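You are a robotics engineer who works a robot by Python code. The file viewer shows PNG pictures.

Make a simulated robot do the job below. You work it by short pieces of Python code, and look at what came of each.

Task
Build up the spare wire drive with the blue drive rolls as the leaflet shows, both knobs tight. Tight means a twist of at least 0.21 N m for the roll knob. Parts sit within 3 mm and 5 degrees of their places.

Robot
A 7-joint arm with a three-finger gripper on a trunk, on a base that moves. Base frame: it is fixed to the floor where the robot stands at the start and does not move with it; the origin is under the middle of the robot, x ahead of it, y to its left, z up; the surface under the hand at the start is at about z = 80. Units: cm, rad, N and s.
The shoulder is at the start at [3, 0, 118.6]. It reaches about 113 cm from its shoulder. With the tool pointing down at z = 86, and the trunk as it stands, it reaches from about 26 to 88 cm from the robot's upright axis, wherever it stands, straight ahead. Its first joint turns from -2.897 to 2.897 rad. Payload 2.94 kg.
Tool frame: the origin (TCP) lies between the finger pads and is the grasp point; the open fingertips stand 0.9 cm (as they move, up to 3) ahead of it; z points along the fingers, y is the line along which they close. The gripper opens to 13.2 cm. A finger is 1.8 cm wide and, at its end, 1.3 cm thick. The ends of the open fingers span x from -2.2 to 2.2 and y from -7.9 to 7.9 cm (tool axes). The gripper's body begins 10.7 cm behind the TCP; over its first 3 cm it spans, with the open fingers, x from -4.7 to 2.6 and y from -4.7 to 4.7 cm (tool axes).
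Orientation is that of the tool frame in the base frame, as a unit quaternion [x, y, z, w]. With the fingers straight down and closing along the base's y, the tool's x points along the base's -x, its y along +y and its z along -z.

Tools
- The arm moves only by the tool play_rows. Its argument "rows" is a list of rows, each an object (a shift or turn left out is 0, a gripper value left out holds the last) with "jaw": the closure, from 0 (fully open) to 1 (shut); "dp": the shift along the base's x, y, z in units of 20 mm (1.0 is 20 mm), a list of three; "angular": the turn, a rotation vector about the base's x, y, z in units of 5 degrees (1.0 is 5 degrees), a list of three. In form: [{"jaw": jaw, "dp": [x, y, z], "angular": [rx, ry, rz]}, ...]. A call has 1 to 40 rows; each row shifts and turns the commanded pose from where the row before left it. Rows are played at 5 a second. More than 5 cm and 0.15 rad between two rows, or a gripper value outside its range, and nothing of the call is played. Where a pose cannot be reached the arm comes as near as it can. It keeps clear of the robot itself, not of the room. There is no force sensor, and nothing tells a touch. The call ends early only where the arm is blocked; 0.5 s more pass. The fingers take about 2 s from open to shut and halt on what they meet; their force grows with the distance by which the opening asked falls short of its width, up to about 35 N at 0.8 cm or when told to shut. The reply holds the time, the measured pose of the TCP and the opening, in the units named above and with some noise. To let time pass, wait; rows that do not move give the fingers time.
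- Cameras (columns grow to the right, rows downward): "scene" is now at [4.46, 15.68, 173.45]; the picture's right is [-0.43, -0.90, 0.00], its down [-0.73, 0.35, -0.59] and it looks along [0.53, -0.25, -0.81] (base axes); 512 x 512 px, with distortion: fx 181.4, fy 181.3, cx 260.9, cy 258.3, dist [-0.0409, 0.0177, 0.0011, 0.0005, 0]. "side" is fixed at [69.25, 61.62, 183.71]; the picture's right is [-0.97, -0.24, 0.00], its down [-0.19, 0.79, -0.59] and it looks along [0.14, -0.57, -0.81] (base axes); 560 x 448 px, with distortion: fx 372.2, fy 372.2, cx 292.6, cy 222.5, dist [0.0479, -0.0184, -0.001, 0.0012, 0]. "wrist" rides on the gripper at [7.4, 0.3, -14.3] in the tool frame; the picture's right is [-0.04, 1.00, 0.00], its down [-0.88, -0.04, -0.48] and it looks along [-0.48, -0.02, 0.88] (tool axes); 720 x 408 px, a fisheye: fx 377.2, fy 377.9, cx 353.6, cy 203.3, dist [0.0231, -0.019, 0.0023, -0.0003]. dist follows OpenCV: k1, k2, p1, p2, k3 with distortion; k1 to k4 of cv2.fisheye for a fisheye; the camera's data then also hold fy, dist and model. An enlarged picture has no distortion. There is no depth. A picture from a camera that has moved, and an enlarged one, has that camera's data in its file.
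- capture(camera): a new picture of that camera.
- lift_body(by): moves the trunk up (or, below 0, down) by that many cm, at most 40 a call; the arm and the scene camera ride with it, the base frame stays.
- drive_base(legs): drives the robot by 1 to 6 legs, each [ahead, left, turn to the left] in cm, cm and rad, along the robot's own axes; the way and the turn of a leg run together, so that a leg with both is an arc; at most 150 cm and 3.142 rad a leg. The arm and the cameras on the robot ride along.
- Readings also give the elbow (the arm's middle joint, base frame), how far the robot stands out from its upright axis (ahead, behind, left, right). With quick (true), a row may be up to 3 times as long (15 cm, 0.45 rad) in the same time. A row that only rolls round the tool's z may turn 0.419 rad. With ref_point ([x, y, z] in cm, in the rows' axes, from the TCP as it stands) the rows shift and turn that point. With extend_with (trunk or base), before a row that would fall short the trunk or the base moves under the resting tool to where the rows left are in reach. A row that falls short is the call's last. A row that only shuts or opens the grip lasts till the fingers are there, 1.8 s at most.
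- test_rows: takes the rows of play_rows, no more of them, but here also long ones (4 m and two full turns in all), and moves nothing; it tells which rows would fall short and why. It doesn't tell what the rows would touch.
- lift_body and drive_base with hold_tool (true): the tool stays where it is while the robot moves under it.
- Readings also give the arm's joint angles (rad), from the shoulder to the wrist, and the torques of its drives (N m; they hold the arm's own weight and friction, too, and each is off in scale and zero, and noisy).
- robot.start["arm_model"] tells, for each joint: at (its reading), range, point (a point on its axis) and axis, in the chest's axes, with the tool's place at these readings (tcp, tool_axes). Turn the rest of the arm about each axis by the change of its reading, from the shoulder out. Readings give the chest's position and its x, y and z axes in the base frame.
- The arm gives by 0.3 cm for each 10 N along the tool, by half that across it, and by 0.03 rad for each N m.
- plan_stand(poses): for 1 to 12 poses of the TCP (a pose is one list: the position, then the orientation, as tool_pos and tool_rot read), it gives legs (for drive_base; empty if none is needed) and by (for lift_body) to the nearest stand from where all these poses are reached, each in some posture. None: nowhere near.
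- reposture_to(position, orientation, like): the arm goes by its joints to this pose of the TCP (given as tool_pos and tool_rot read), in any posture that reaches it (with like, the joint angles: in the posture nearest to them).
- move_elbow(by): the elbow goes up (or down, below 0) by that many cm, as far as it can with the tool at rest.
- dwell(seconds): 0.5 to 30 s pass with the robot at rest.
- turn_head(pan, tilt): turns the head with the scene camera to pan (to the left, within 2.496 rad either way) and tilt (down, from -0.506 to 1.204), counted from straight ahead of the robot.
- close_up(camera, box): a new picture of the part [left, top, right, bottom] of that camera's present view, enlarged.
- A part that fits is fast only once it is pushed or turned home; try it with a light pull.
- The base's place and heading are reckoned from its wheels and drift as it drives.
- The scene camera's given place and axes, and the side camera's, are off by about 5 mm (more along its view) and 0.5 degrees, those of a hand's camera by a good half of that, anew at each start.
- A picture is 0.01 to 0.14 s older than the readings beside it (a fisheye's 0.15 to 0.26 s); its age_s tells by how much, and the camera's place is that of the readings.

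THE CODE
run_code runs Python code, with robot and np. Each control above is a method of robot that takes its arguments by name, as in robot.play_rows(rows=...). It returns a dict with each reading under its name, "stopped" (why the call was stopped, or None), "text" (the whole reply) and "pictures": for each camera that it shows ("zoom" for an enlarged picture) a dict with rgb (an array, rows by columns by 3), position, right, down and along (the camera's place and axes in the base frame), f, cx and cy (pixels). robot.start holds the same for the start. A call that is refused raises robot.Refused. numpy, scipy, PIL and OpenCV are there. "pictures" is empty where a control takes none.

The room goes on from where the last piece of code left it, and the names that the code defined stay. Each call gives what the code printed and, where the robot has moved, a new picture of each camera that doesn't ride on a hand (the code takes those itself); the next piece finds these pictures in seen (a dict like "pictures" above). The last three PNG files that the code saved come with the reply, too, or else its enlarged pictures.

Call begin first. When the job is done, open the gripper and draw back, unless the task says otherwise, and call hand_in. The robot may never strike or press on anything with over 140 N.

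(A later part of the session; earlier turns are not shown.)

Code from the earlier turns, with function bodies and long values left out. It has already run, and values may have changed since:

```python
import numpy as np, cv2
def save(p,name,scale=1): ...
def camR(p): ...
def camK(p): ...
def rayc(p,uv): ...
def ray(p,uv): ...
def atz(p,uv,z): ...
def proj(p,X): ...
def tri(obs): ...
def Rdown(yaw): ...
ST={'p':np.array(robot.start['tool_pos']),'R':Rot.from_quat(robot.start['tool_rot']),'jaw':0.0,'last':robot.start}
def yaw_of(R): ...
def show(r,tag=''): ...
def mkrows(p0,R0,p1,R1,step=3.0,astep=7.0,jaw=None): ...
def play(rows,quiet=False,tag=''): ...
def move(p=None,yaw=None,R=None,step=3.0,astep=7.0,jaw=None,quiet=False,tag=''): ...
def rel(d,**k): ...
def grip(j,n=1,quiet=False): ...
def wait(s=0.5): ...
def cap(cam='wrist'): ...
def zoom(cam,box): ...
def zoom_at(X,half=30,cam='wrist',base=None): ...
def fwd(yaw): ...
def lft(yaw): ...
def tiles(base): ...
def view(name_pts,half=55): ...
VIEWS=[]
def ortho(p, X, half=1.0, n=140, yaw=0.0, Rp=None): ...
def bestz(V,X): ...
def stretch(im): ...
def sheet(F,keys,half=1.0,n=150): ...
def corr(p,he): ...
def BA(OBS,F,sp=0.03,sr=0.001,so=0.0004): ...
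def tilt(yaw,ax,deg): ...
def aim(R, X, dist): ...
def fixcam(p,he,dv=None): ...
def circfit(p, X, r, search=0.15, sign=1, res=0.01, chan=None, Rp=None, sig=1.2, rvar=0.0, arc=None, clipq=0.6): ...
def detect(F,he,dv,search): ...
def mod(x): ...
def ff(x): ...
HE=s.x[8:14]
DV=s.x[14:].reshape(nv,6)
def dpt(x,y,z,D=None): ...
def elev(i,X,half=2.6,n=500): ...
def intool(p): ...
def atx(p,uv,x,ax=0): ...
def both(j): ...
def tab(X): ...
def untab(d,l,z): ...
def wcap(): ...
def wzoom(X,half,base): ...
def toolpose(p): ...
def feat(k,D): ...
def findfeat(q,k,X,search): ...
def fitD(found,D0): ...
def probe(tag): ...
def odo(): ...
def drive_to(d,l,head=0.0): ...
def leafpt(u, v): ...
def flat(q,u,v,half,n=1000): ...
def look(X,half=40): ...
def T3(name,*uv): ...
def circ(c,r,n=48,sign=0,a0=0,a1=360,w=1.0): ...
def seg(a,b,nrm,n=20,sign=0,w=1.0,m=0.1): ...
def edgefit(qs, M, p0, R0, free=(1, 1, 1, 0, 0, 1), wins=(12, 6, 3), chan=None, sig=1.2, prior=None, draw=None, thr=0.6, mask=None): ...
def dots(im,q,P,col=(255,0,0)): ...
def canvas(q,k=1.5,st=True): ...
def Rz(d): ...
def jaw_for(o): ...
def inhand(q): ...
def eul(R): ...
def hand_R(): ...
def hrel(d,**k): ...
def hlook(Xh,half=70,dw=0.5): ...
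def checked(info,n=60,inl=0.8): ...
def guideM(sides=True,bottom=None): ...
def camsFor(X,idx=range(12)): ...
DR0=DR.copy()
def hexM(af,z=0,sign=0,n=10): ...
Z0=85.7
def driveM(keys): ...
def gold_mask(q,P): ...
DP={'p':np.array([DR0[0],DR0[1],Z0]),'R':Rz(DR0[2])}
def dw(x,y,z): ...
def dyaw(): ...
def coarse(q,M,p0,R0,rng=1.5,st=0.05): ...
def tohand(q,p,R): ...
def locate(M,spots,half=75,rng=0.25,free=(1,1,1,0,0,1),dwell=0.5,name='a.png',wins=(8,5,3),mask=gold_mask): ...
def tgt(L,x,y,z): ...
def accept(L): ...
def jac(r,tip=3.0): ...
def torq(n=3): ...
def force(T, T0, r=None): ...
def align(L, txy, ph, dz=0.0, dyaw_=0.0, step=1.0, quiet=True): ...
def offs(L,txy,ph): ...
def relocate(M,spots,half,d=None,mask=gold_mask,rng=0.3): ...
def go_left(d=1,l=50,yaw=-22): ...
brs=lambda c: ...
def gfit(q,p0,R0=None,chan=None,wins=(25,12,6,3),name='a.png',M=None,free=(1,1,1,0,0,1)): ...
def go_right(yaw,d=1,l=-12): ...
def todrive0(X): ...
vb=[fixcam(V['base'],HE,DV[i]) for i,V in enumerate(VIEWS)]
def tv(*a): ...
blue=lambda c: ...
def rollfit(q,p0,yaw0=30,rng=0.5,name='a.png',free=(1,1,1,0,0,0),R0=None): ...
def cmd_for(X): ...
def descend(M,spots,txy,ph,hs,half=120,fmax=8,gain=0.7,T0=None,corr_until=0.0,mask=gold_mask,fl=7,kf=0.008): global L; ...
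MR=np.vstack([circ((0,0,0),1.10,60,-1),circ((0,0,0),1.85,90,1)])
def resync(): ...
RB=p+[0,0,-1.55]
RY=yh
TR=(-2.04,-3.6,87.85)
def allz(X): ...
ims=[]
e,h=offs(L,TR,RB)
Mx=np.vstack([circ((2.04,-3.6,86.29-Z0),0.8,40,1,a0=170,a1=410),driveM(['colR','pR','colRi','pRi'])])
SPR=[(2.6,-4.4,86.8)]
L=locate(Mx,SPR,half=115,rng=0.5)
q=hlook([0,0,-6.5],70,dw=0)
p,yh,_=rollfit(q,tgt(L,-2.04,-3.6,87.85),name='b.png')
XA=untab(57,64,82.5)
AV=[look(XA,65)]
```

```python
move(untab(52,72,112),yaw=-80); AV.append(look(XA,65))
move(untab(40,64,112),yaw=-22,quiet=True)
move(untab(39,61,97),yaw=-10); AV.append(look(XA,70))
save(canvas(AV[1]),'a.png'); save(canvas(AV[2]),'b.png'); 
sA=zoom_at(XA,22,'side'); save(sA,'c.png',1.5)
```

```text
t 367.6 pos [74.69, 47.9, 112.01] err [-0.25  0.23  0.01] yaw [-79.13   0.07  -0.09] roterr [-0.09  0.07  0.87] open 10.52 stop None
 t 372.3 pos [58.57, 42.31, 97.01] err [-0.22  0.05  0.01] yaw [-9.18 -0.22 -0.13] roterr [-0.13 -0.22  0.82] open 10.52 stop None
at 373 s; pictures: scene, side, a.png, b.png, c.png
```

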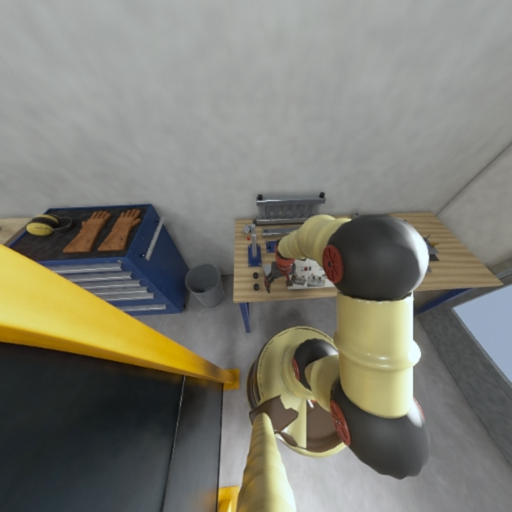

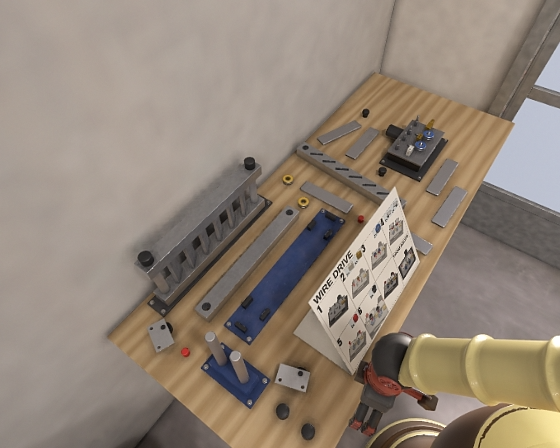

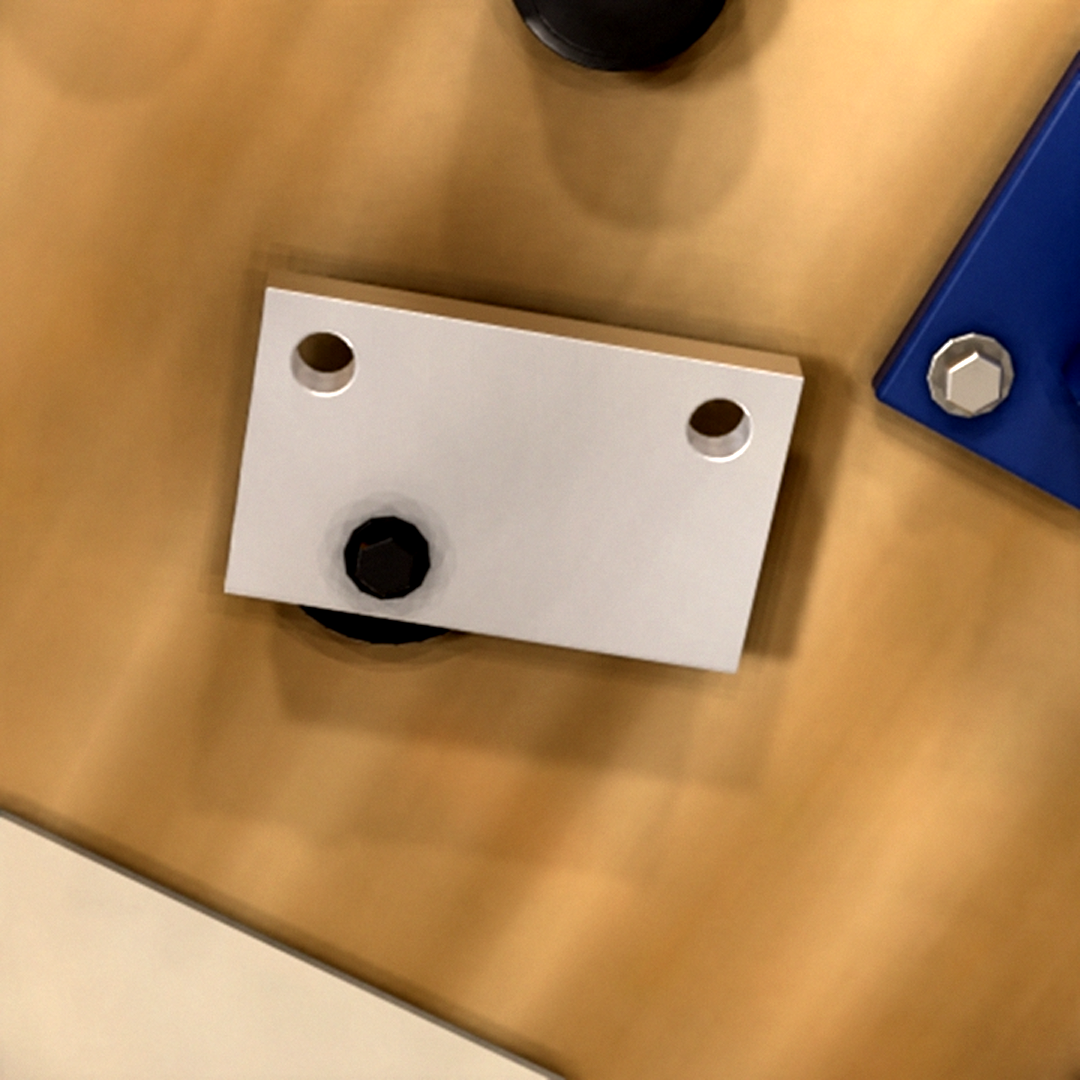

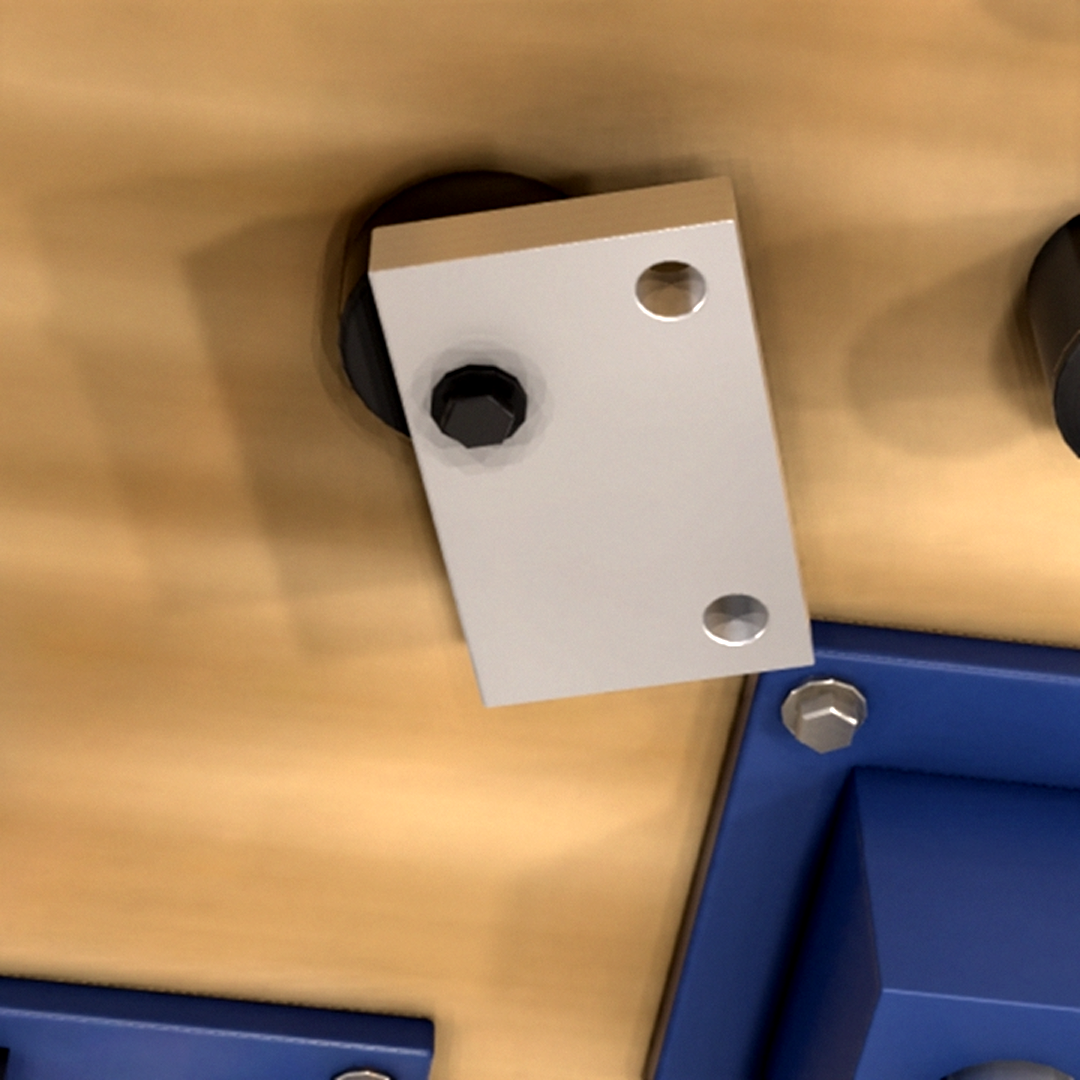

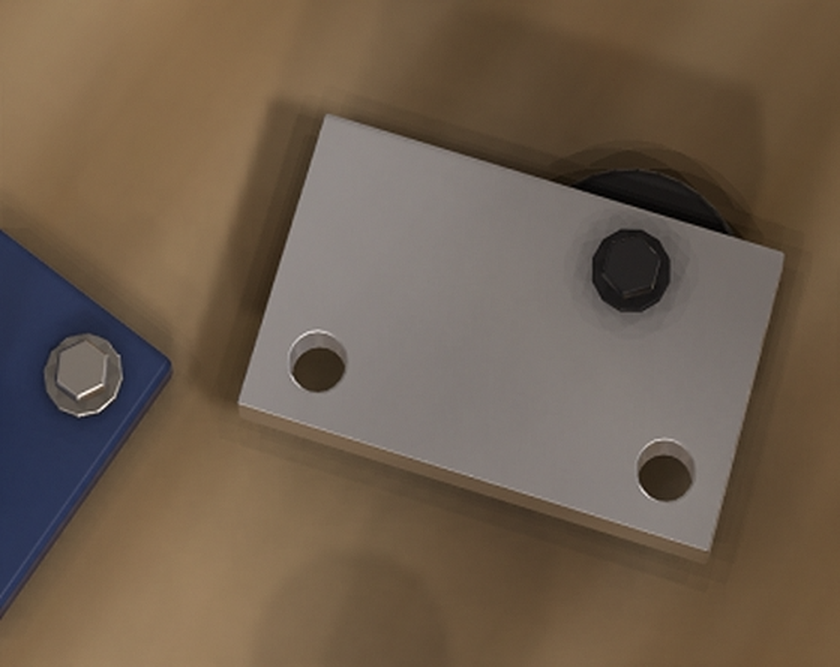

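```python
def TA(name,*uv):
    X,res=tri([(q,(np.array(u)+.5)/1.5-.5) for q,u in zip(AV,uv) if u is not None]); print(name,X,tab(X),res); return X
c1=TA('c near-roller',(337,320),(224,592),(368,273)); c2=TA('c near-hole',(650,192),(266,287),(736,220)); c3=TA('c far-hole',(837,684),(804,378),(814,664)); c4=TA('c far',(546,796),(737,672),(485,707))
ha=TA('hole inner',(610,284),(323,364),(671,290)); hb=TA('hole outer',(753,647),(719,429),(735,619))
bo=TA('bolt washer',(464,445),(387,557),(478,405)); lo=TA('low corner',(644,177),(270,268),(728,176))
ey=(hb-ha)/np.linalg.norm(hb-ha); n=np.cross(c3-c1,c2-c4); n/=np.linalg.norm(n); n*=np.sign(n[2]); ex=np.cross(ey,n)
print('n',n,'ex',ex,'yaw',np.degrees(np.arctan2(ex[1],ex[0])))
for nm,X in dict(c1=c1,c2=c2,c3=c3,c4=c4,ha=ha,hb=hb,bo=bo,lo=lo).items(): print(nm,np.array([ex,ey,n])@(X-(ha+hb)/2))
b=AV[0]['base']; b1=AV[1]['base']
print('post',tab(atz(b,(689/1.5,459/1.5),105.2)),'leaf',tab(atz(b,(346/1.5,424/1.5),107)),'leaf corner',tab(atz(b,(408/1.5,50/1.5),80.6)),'cap',tab(atz(b,(637/1.5,159/1.5),83.5)))
print('blue corner',tab(atz(AV[0],(813/1.5,730/1.5),80.6)),'blue block',tab(atz(AV[0],(955/1.5,970/1.5),84.5)))
```

```text
c near-roller [71.93  37.129 82.693] [53.104 61.093 82.693] [0.087 0.054 0.087]
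c near-hole [72.064 42.039 82.726] [51.413 65.705 82.726] [0.093 0.062 0.068]
c far-hole [80.166 41.806 82.698] [59.027 68.484 82.698] [0.087 0.061 0.088]
c far [80.068 36.924 82.66 ] [60.741 63.912 82.66 ] [0.092 0.079 0.087]
hole inner [73.034 40.997 82.714] [52.7   65.095 82.714] [0.101 0.063 0.072]
hole outer [79.061 40.836 82.699] [58.359 67.174 82.699] [0.098 0.07  0.092]
bolt washer [74.359 38.086 82.771] [55.008 62.881 82.771] [0.078 0.066 0.086]
low corner [72.056 42.003 81.717] [51.419 65.669 81.717] [0.076 0.074 0.075]
n [ 0.004 -0.007  1.   ] ex [-0.027 -1.    -0.007] yaw -91.53288458767898
c1 [ 3.896 -4.015 -0.   ]
c2 [-1.016 -4.012 -0.002]
c3 [-1.     4.093 -0.   ]
c4 [ 3.884  4.126 -0.002]
ha [-0.    -3.015 -0.004]
hb [-0.     3.015  0.004]
bo [ 2.874 -1.612  0.079]
lo [-0.973 -4.017 -1.011]
post [ 63.453  71.949 105.2  ] leaf [ 58.859  55.016 107.   ] leaf corner [44.069 54.415 80.6  ] cap [53.137 72.09  83.5  ]
blue corner [60.681 68.385 80.6  ] blue block [63.204 70.312 84.5  ]
at 373 s; pictures: none, as the robot has not moved
```

```python
def armM(s=1,holes=True,rh=0.48):
    x0,x1=-1.0,3.86; y0,y1=(-4.0,4.1) if s>0 else (-4.1,4.0)
    M=[seg((x0,y0,0),(x0,y1,0),(-1,0,0),40,m=0.04),seg((x1,y0,0),(x1,y1,0),(1,0,0),40,m=0.04),seg((x0,y0,0),(x1,y0,0),(0,-1,0),30,m=0.05),seg((x0,y1,0),(x1,y1,0),(0,1,0),30,m=0.05)]
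    if holes: M+=[circ((0,3,0),rh,24,0,w=0.5),circ((0,-3,0),rh,24,0,w=0.5)]
    return np.vstack(M)
gry=lambda c:1.5*c[...,2]-0.5*c[...,0]
def armfit(q,p0,R0,s=1,wins=(25,12,6,3),name='a.png',free=(1,1,1,0,0,1),mask=None):
    im=canvas(q); p,R,info=edgefit(q,armM(s),p0,R0,wins=wins,draw=im,chan=gry,free=free,mask=mask); print('arm',p,eul(R),info); save(im,name); checked(info,90,0.6); return p,R
for q in AV: pA,RA=armfit(q,(ha+hb)/2,Rz(-91.5),wins=(12,6,3))
GC=np.array([1.43,-0.5,0])   # grip centre in the arm's frame
G=(ha+hb)/2+Rz(-91.5).apply(GC)
grip(jaw_for(6.2),quiet=True)
move(untab(45,63,101),yaw=-2.3,quiet=True)
move([G[0]+0.2,G[1]-0.1,97])
q=hlook([0,0,-14.3],85); p,R=armfit(q,np.array([0,0,-14.3])-Rz(-90).apply(GC),Rz(-90),wins=(35,20,12,6,3)); print(p+R.apply(GC))
save(q['base'],'b.png',1.5)
```

```text
arm [76.049 40.989 82.912] [-91.49   0.    -0.  ] {'n': 188, 'med': 0.31, 'inl': 0.79}
arm [75.971 40.995 82.833] [-91.43   0.    -0.  ] {'n': 188, 'med': 0.4, 'inl': 1.0}
arm [75.823 40.854 82.915] [-91.5   0.   -0. ] {'n': 188, 'med': 0.45, 'inl': 1.0}
 t 376.8 pos [75.5, 39.71, 96.86] err [-0.21  0.31 -0.14] yaw [-1.72 -0.23 -0.23] roterr [-0.23 -0.22  0.58] open 6.26 stop None
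arm [  0.464   1.415 -14.022] [-89.81   0.    -0.  ] {'n': 188, 'med': 0.33, 'inl': 0.78}
[ -0.032  -0.016 -14.022]
at 377 s; pictures: scene, side, a.png, b.png
```

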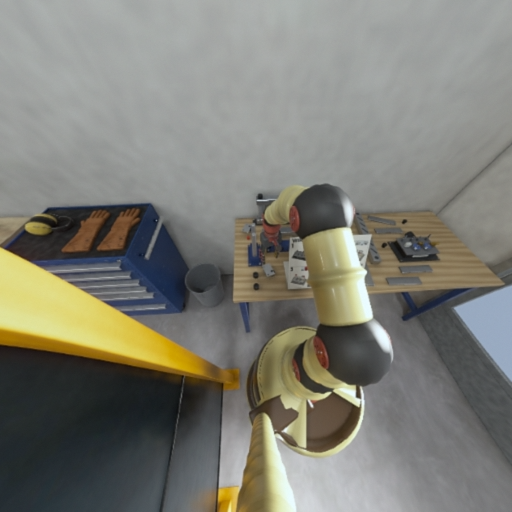

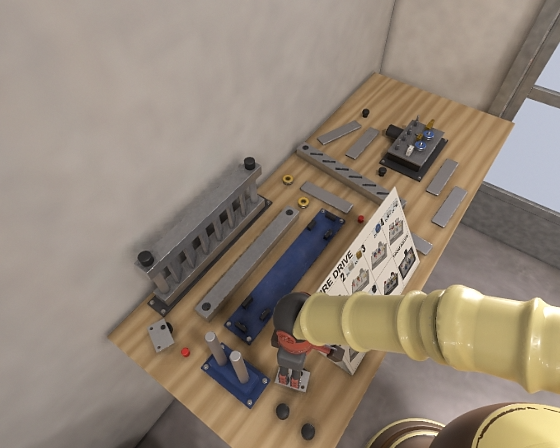

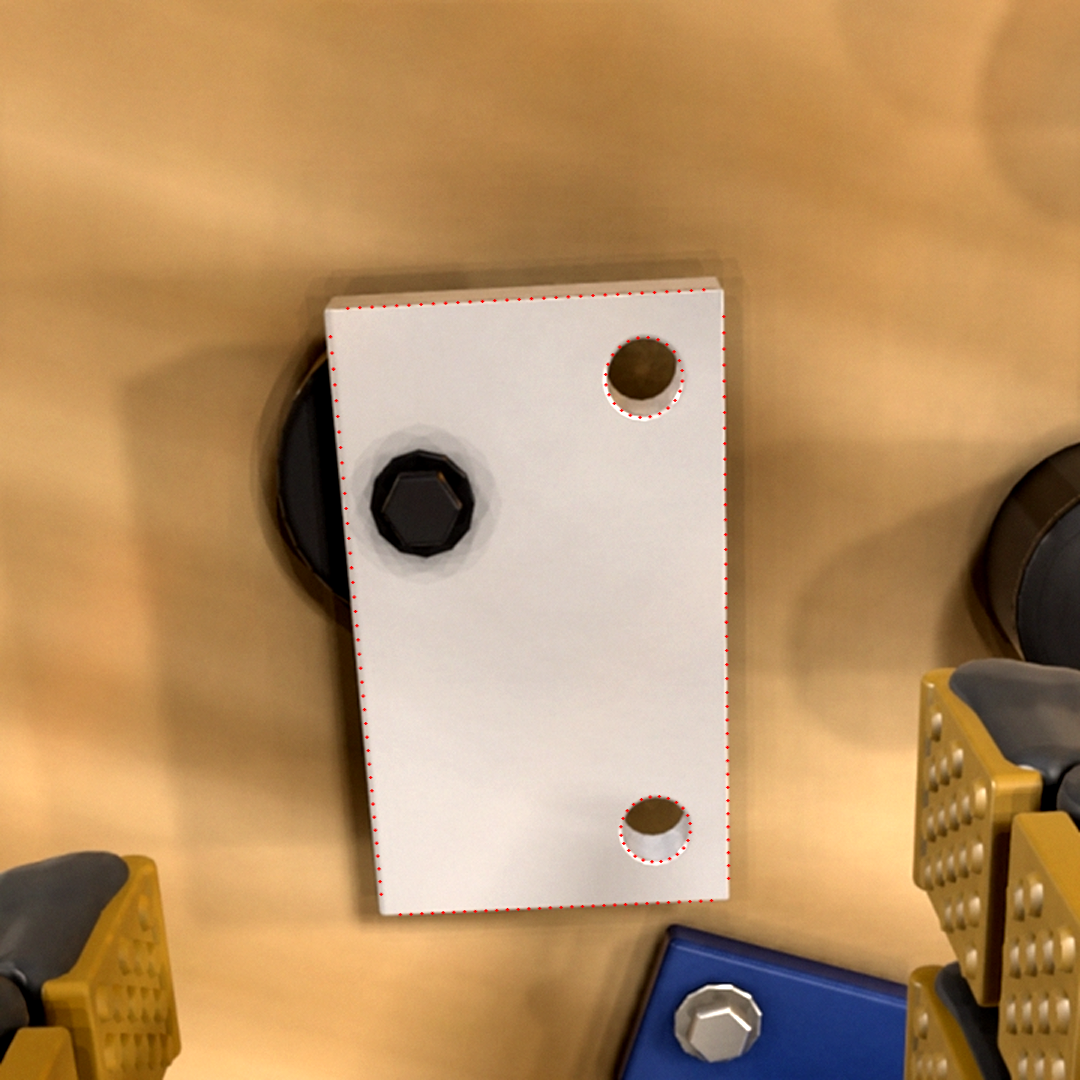

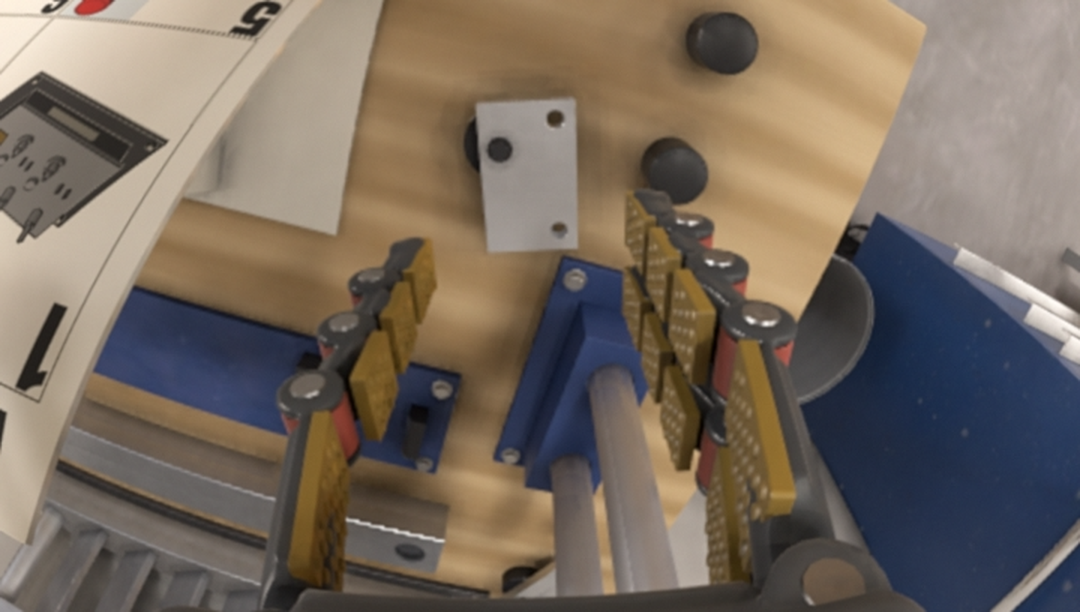

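```python
pH=p.copy(); qH=q
move(ST['p']+hand_R().apply([0,0,-10]),R=Rz(eul(R)[0]+90)*ST['R'],step=1.5,quiet=True)
q=hlook([-0.3,0,-4.0],105); p,R=armfit(q,pH+[0,0,10],Rz(-90)); print(p+R.apply(GC))
def armdims(q,p,R):
    out=[]
    for a,b_,nr in [((-1,-4,0),(-1,4,0),(-1,0,0)),((3.86,-4,0),(3.86,4,0),(1,0,0)),((-1,-4,0),(3.86,-4,0),(0,-1,0)),((-1,4.1,0),(3.86,4.1,0),(0,1,0))]:
        fr=(0,1,0,0,0,0) if nr[0] else (1,0,0,0,0,0)
        pp,_,i=edgefit(q,seg(a,b_,nr,40),p,R,free=fr,wins=(6,4,3),chan=gry); d=R.inv().apply(pp-p); out.append((np.array(a)+d)[0 if nr[0] else 1])
    for y in (-3,3):
        c,rr,_=circfit(q,p+R.apply([0,y,0]),0.48,0.1,sign=0,rvar=0.1); out+= [*R.inv().apply(c-p)[:2],rr]
    return np.array(out)
print(armdims(q,p,R)); print(armdims(qH,pH,Rz(-89.81)))
im=stretch(ortho(q,p+R.apply([0,-3,0]),1.3,520,0)); im2=stretch(ortho(q,p+R.apply([0,3,0]),1.3,520,0)); save(np.hstack([im,im2]),'b.png')
```

```text
arm [ 0.61   1.626 -4.111] [-89.85   0.    -0.  ] {'n': 187, 'med': 0.28, 'inl': 0.79}
[ 0.114  0.195 -4.111]
[-1.001  3.908 -3.998  4.096  0.011 -2.998  0.467 -0.012  3.002  0.475]
[-1.004  3.91  -3.997  4.096  0.006 -2.998  0.466  0.001  3.002  0.467]
at 380 s; pictures: scene, side, a.png, b.png
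```

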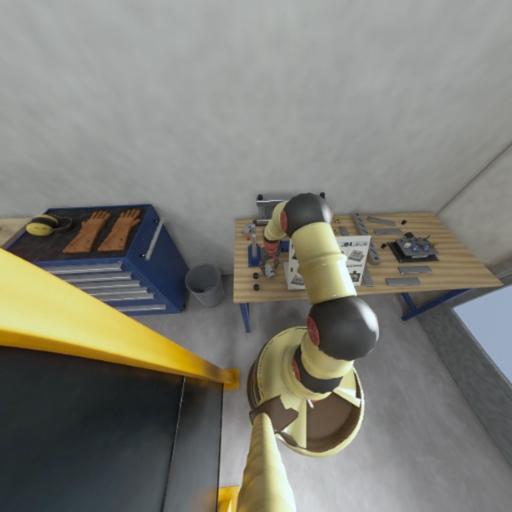

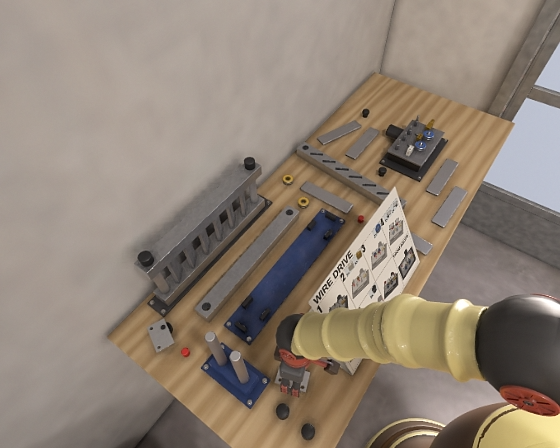

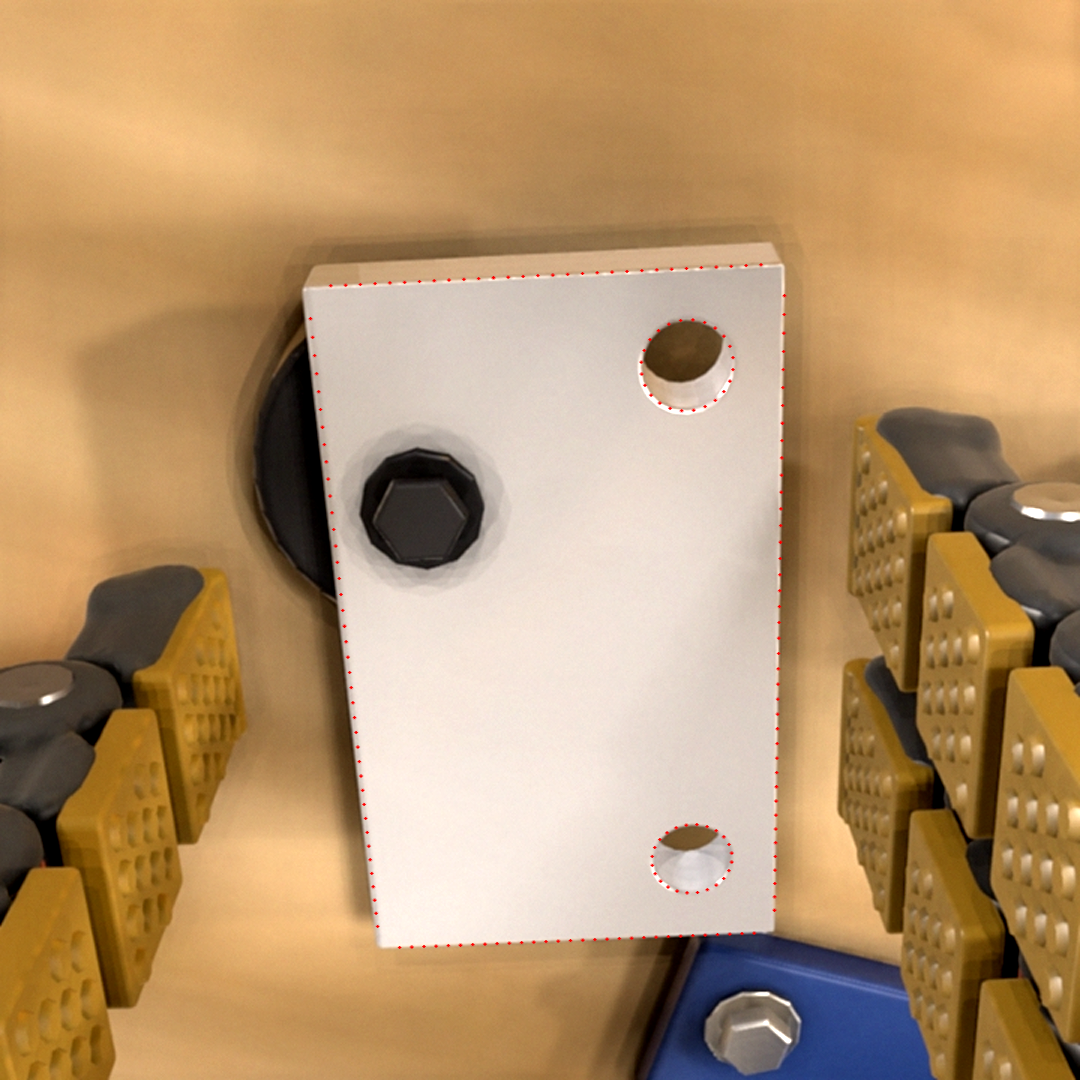

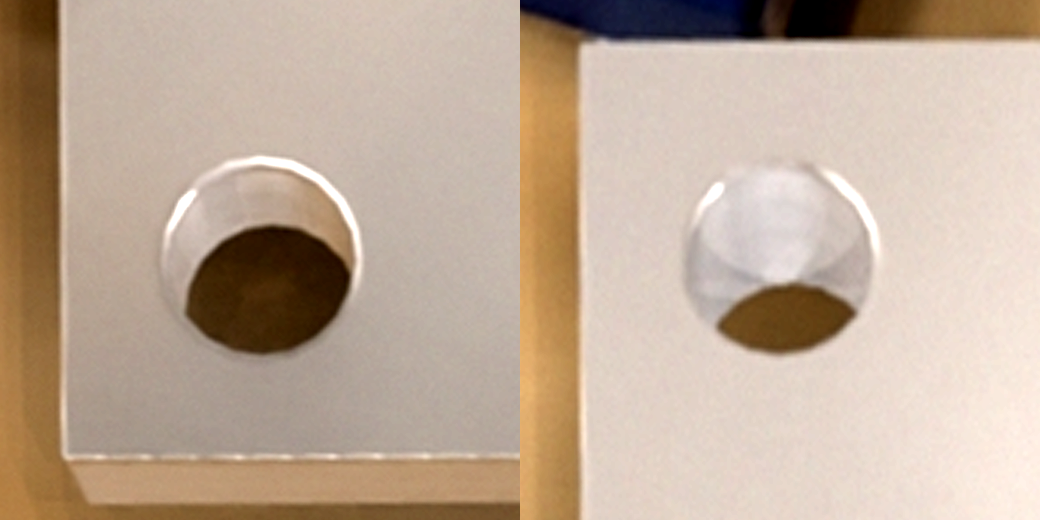

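```python
def armM(s=1,holes=True,rh=0.47):
    x0,x1=-1.0,3.9; y0,y1=(-4.0,4.1) if s>0 else (-4.1,4.0)
    M=[seg((x0,y0,0),(x0,y1,0),(-1,0,0),40,m=0.04),seg((x1,y0,0),(x1,y1,0),(1,0,0),40,m=0.04),seg((x0,y0,0),(x1,y0,0),(0,-1,0),30,m=0.05),seg((x0,y1,0),(x1,y1,0),(0,1,0),30,m=0.05)]
    if holes: M+=[circ((0,3,0),rh,24,0,w=0.5),circ((0,-3,0),rh,24,0,w=0.5)]
    return np.vstack(M)
GC=np.array([1.45,-0.5,0])
p,R=armfit(q,p,R,wins=(6,3)); g=p+R.apply(GC)
hrel([g[0],g[1],g[2]+2.5],step=0.6,quiet=True); T0=torq(2)
q=hlook([-0.3,0,-2.3],115,dw=0); p,R=armfit(q,p-g+[0,0,-2.5],R); g=p+R.apply(GC); print(g)
hrel([g[0],g[1],g[2]+2.08],step=0.3,quiet=True); print(force(torq(2),T0))
q=hlook([-0.3,0,-2.1],115,dw=0); p,R=armfit(q,p-g+[0,0,-2.08],R); g=p+R.apply(GC); print(g)
grip(jaw_for(4.05)); print(force(torq(2),T0))
q=hlook([-0.3,0,-2.1],115,dw=0); p,R=armfit(q,p,R,free=(1,)*6,wins=(12,6,3))
hrel([0,0,1.5],step=0.5); print(force(torq(2),T0))
q=hlook([-0.3,0,-2.1],115,dw=0); p,R=armfit(q,p,R,free=(1,)*6,name='b.png',wins=(12,6,3))
save(zoom_at(ST['p'],30,'side'),'c.png',1.5)
```

```text
arm [ 0.607  1.624 -4.105] [-89.79   0.    -0.  ] {'n': 186, 'med': 0.24, 'inl': 1.0}
arm [ 0.42   1.357 -2.611] [-89.81   0.    -0.  ] {'n': 187, 'med': 0.16, 'inl': 0.99}
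[-0.075 -0.095 -2.611]
[-0.  0.  0.]
arm [ 0.59   1.379 -1.963] [-89.79   0.    -0.  ] {'n': 187, 'med': 0.14, 'inl': 0.99}
[ 0.095 -0.073 -1.963]
grip t 385.0 pos [75.51, 39.85, 84.8] err [-0.24  0.37 -0.06] yaw [-1.49 -0.11 -0.12] roterr [-0.12 -0.11  0.62] open 4.91 stop None
[-0.1 -0.4  0.3]
arm [ 0.612  1.424 -2.004] [-90.08   0.16   0.02] {'n': 186, 'med': 0.16, 'inl': 1.0}
 t 387.0 pos [75.48, 39.74, 86.23] err [-0.27  0.26 -0.13] yaw [-1.49  0.   -0.11] roterr [-0.11  0.    0.62] open 4.91 stop None
[-0.1  0.1 -2.2]
arm [ 0.613  1.424 -2.011] [-90.07   0.11  -0.  ] {'n': 187, 'med': 0.14, 'inl': 0.99}
at 388 s; pictures: scene, side, a.png, b.png, c.png
```

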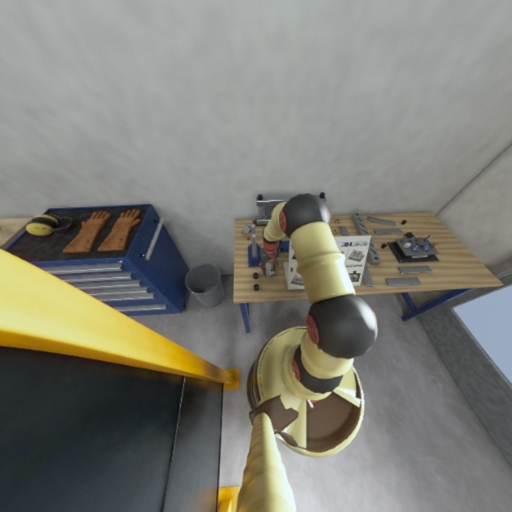

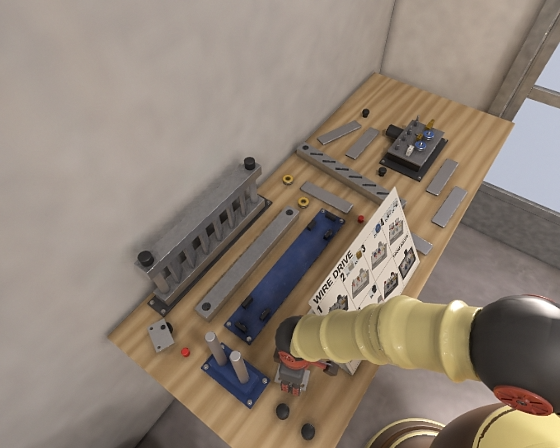

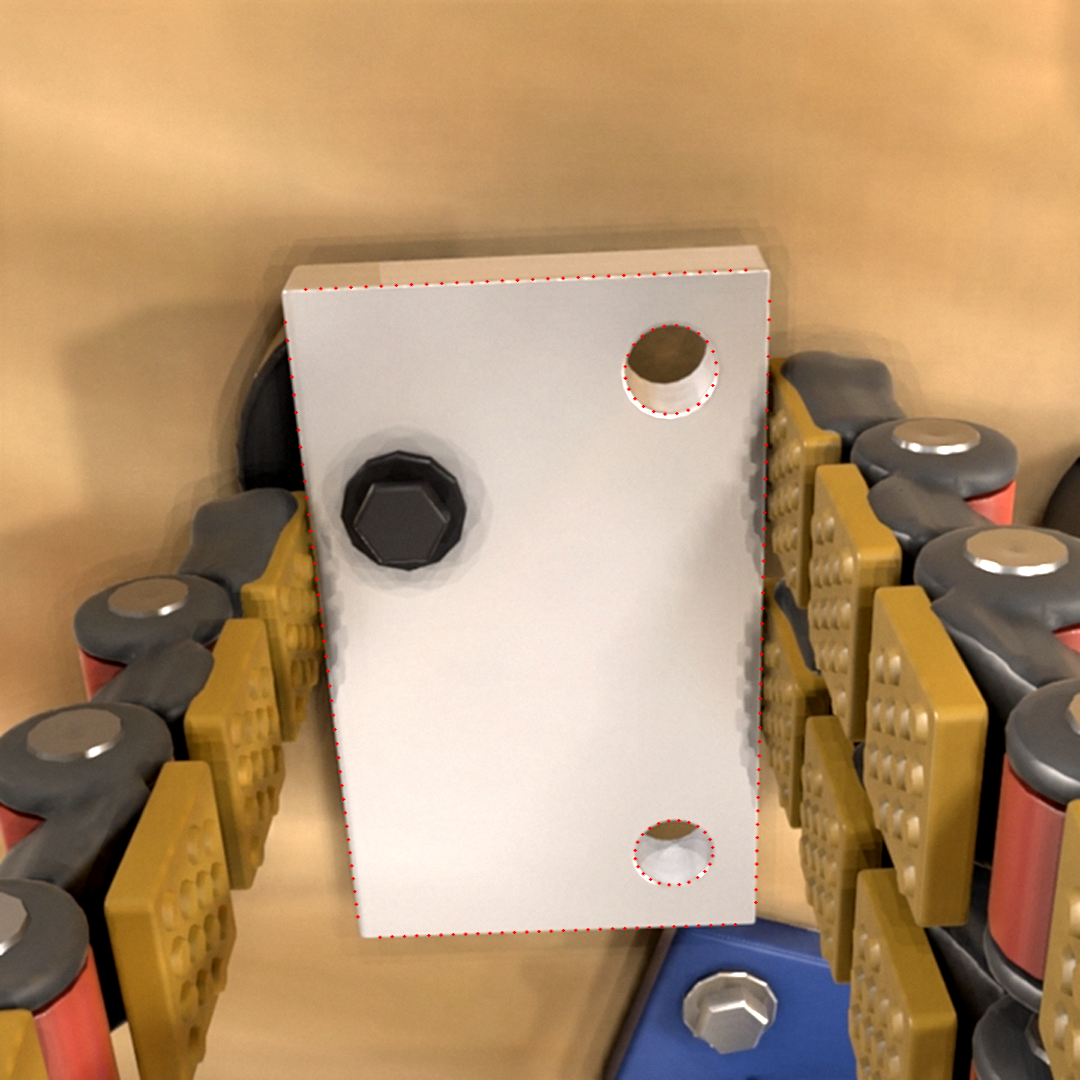

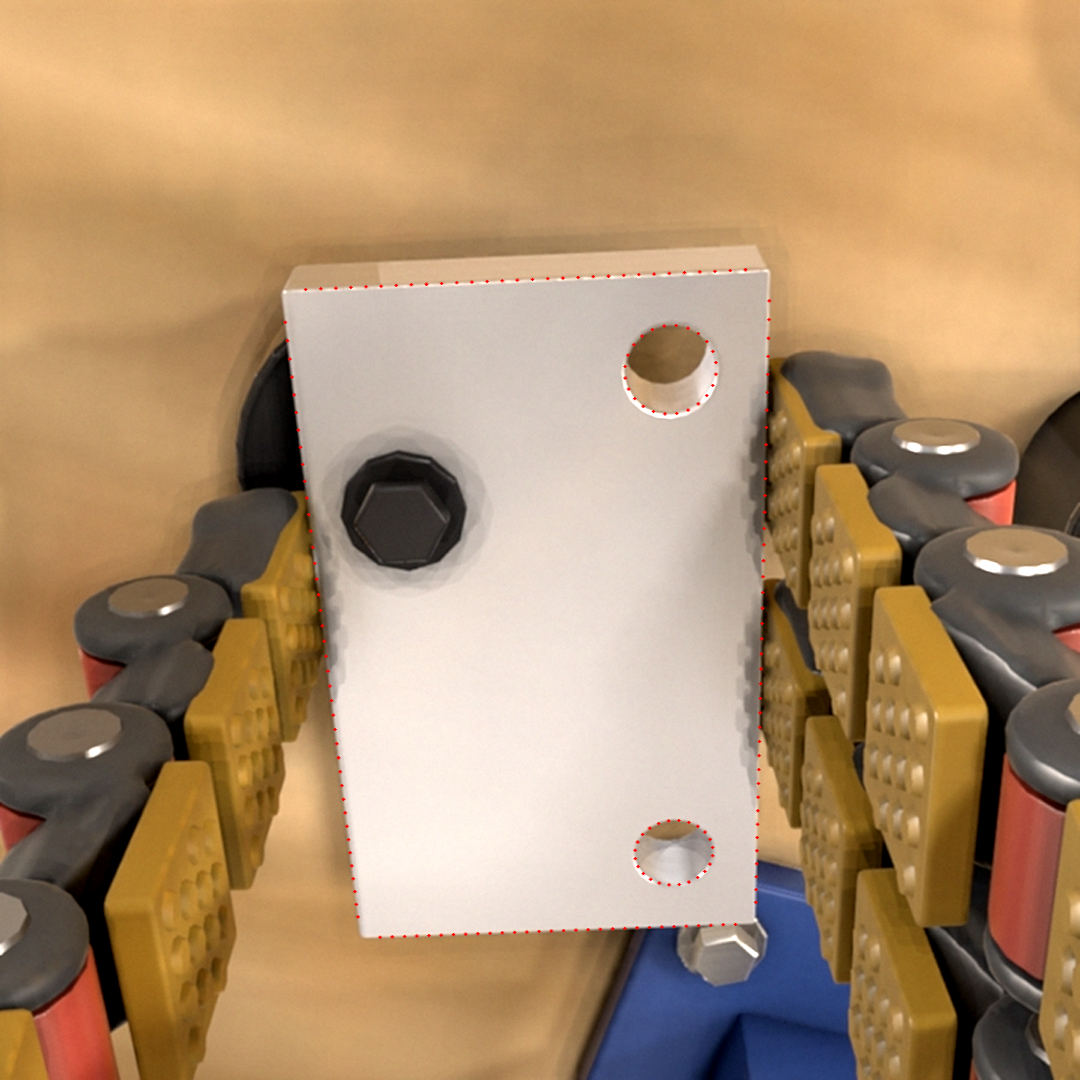

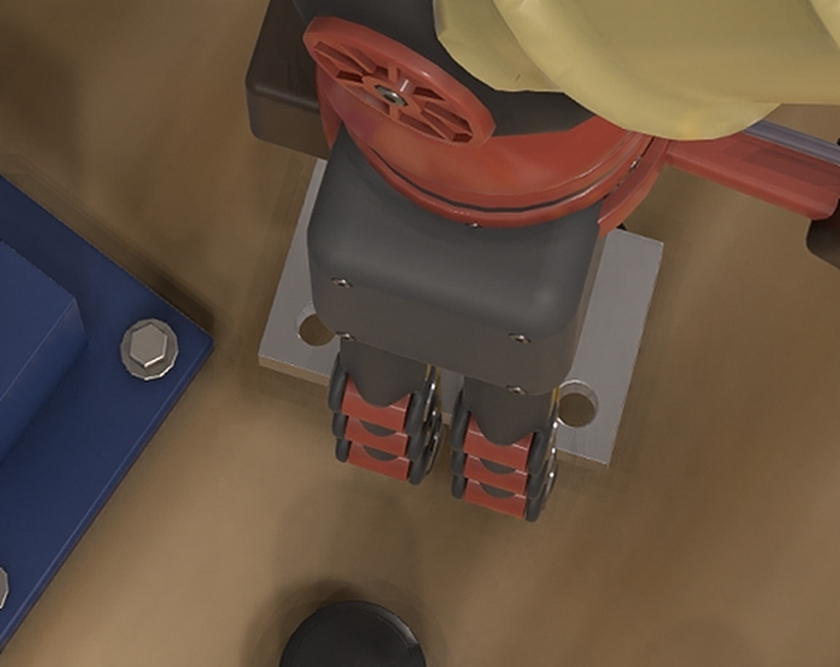

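```python
AH=(p.copy(),R)
rel([0,0,118-ST['p'][2]],step=2,quiet=True)
move(untab(44,58,118),yaw=-60,step=2,quiet=True)
drive_to(5,-30); resync()
def arm_hover(s,z):
    # TCP place that puts the arm's holes over the posts; s=+1 right arm
    yaw=dyaw()+180-eul(AH[1])[0]; yaw=(yaw+180)%360-180
    X=dw(4.9,-5.2*s,0)-Rz(yaw).apply(AH[0]); X[2]=z
    return X,yaw
X,yaw=arm_hover(1,112); print(X,yaw)
move(X,yaw=yaw,step=2,quiet=True)
move([X[0],X[1],101],step=2)
MA=driveM(['padL','colLi','pLi','shL']); SPA=[(1.8,2.2,86.5)]
L=locate(MA,SPA,half=105,rng=2.0); print(L['p'],eul(L['R']),L['info'],eul(L['Rh'])); save(L['b'],'b.png',1.5)
```

```text
drive t 399.4 pos [34.56, -42.38, 118.0] err [-0.43  0.27  0.  ] yaw [-58.92  -0.14  -0.21] roterr [-0.21 -0.14  0.96] open 4.91 stop None
base [ -6.55  -29.09    0.031] [  4.67 -29.45   0.  ] [46.7, 28.6, 27.4, 27.0]
[ 51.901 -62.105 112.   ] -110.67000000000002
 t 405.1 pos [51.63, -61.86, 101.06] err [-0.27  0.25  0.06] yaw [-109.54    0.09   -0.07] roterr [-0.07  0.09  1.13] open 4.91 stop None
[ 51.606 -55.721  85.626] [-20.12   0.    -0.  ] {'n': 69, 'med': 0.33, 'inl': 0.84} [89.28  0.22  0.08]
at 406 s; pictures: scene, side, a.png, b.png
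```

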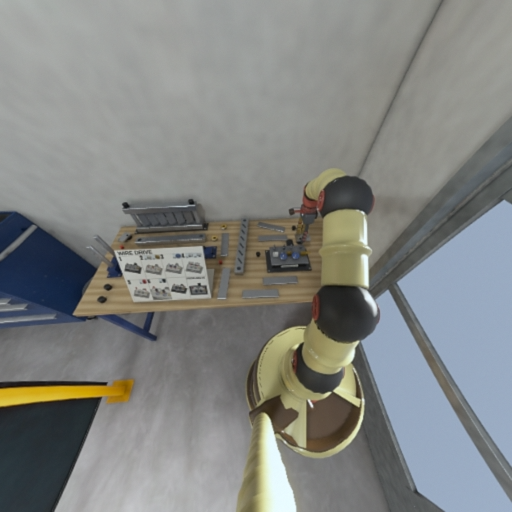

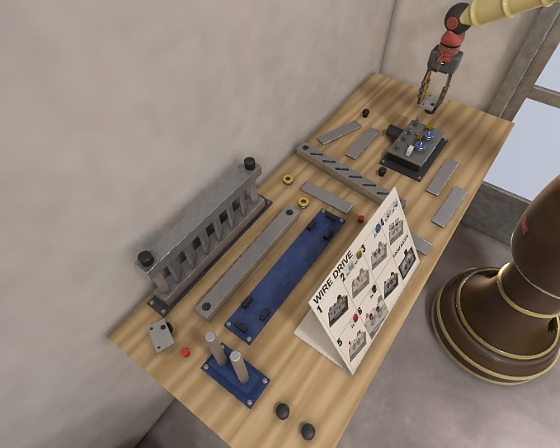

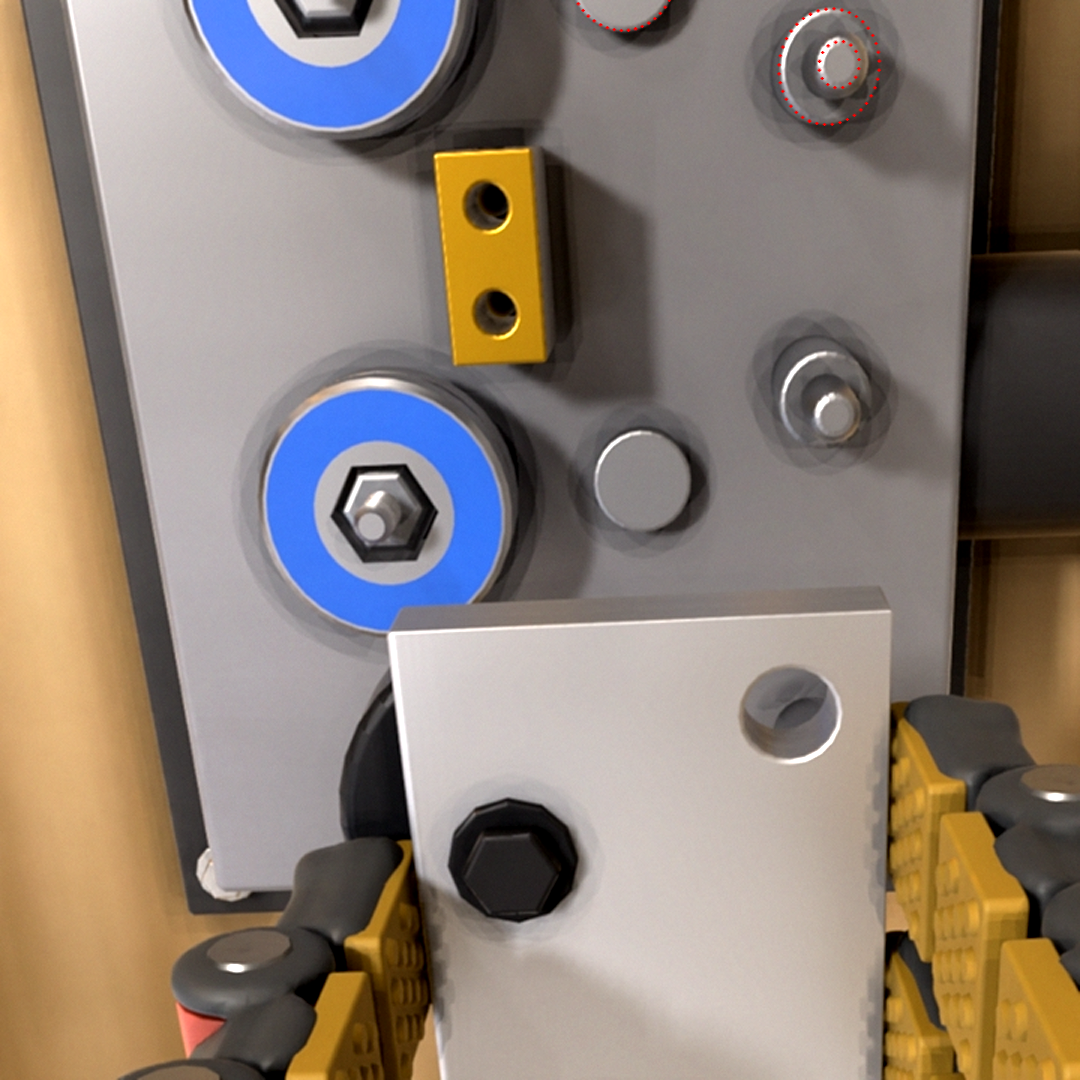

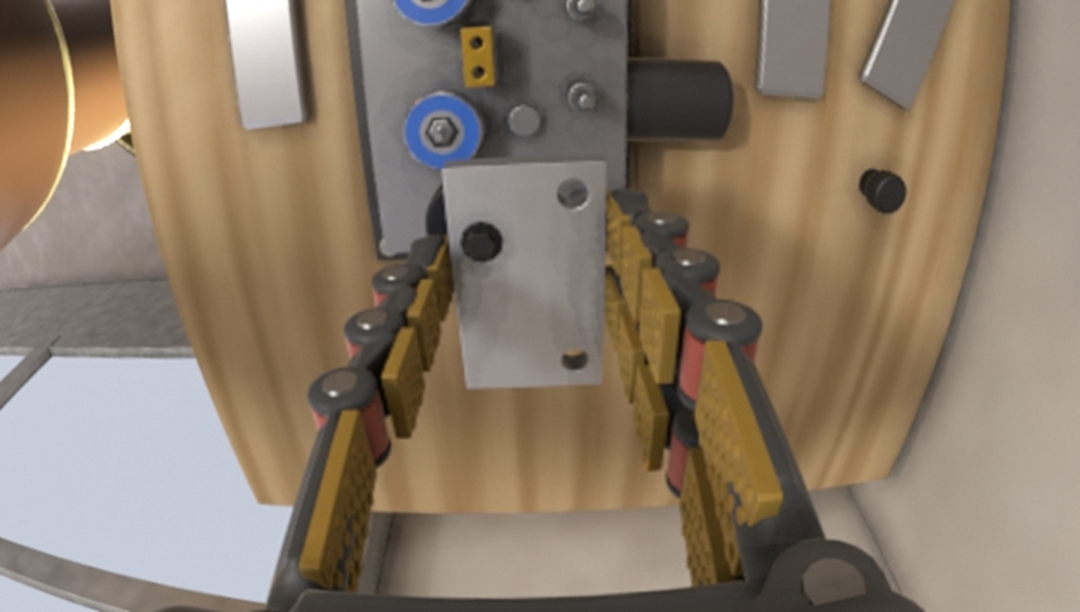

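```python
accept(L)
L=locate(driveM(['padL','colLi','pLi','shR','colRi','pRi','padR']),[(1.8,0,86.5)],half=95,rng=0.2); accept(L); print(L['p'],eul(L['R']),L['info'])
q=L['qs'][0]
def indrive(L,p): return L['R'].inv().apply(p-L['p'])+[0,0,Z0]
p,R,info=edgefit(q,MR,dw(-2.04,-3.6,87.85),Rz(0),free=(1,1,1,0,0,0),chan=blue,thr=2); ROLLR=indrive(L,p); print(ROLLR,info)
p,R,info=edgefit(q,guideM(),dw(0,0,88.35),Rz(dyaw()+90),chan=brs); GUIDEB=indrive(L,p); print(GUIDEB,eul(R)[0]-dyaw(),info)
def shift(M,X,yaw=0):
    M=M.copy(); R=Rz(yaw); M[:,:3]=R.apply(M[:,:3])+np.array(X)-[0,0,Z0]; M[:,3:6]=R.apply(M[:,3:6]); M[:,6:9]=R.apply(M[:,6:9]); return M
ringM=np.vstack([circ((0,0,0),1.10,40,1),circ((0,0,0),1.85,60,-1)])
MA=np.vstack([driveM(['padL','colLi','pLi','shR']),shift(ringM,ROLLR)])
redc=lambda c:c[...,0]
def locate(M,spots,half=75,rng=0.25,free=(1,1,1,0,0,1),dwell=0.5,name='a.png',wins=(8,5,3),mask=gold_mask):
    if dwell: wait(dwell)
    b=wcap(); qs=[wzoom(dw(*s),half,b) for s in spots]
    for q in qs:
        for k in ('position','right','down','along'): q[k]=b[k]
    ims=[canvas(q,1.5 if len(qs)==1 else 1) for q in qs]
    qq=dict(qs[0]); qq['rgb']=qs[0]['rgb'][...,[0,0,0]]
    p0=coarse(qq,M,DP['p'],DP['R'],rng,0.04 if rng>0.5 else 0.02) if rng else DP['p']
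    p,R,info=edgefit(qs,M,p0,DP['R'],free=free,wins=wins,draw=ims,mask=mask,chan=redc)
    if name: save(np.hstack(ims),name)
    ph,Rh=tohand(b,p,R)
    return dict(p=p,R=R,ph=ph,Rh=Rh,info=info,b=b,qs=qs)
q=hlook([-0.3,0,-2.1],115,dw=0); AH=armfit(q,*AH,free=(1,)*6,name='b.png',wins=(12,6,3))
AB=AH[0]+AH[1].apply([0,0,-1.0]); TA_=(4.9,-5.2,90.45)
def dyaw_arm(L): return (eul(L['Rh'])[0]+180-eul(AH[1])[0]+180)%360-180
e,h=offs(L,TA_,AB); align(L,TA_,AB,dz=-(h-2.5),dyaw_=dyaw_arm(L))
SPA=[(1.2,-0.8,87.5)]
L=locate(MA,SPA,half=125,rng=0.5); accept(L); print(offs(L,TA_,AB),dyaw_arm(L),eul(L['Rh']),L['info'])
```

```text
[ 51.615 -55.736  85.61 ] [-20.01   0.    -0.  ] {'n': 168, 'med': 0.32, 'inl': 0.88}
[-2.022 -3.663 87.87 ] {'n': 142, 'med': 0.06, 'inl': 0.99}
[-0.005 -0.061 88.206] 90.56 {'n': 196, 'med': 0.34, 'inl': 0.98}
arm [ 0.622  1.417 -2.046] [-90.06  -0.19  -0.03] {'n': 188, 'med': 0.12, 'inl': 0.98}
  off [-1.345  1.275] height 7.574 yaw [89.39  0.22  0.08] {'n': 168, 'med': 0.32, 'inl': 0.88}
(array([-0.137,  0.072]), 2.46) -0.029999999999972715 [89.91  0.08  0.1 ] {'n': 211, 'med': 0.44, 'inl': 0.9}
at 408 s; pictures: scene, side, b.png, a.png
```

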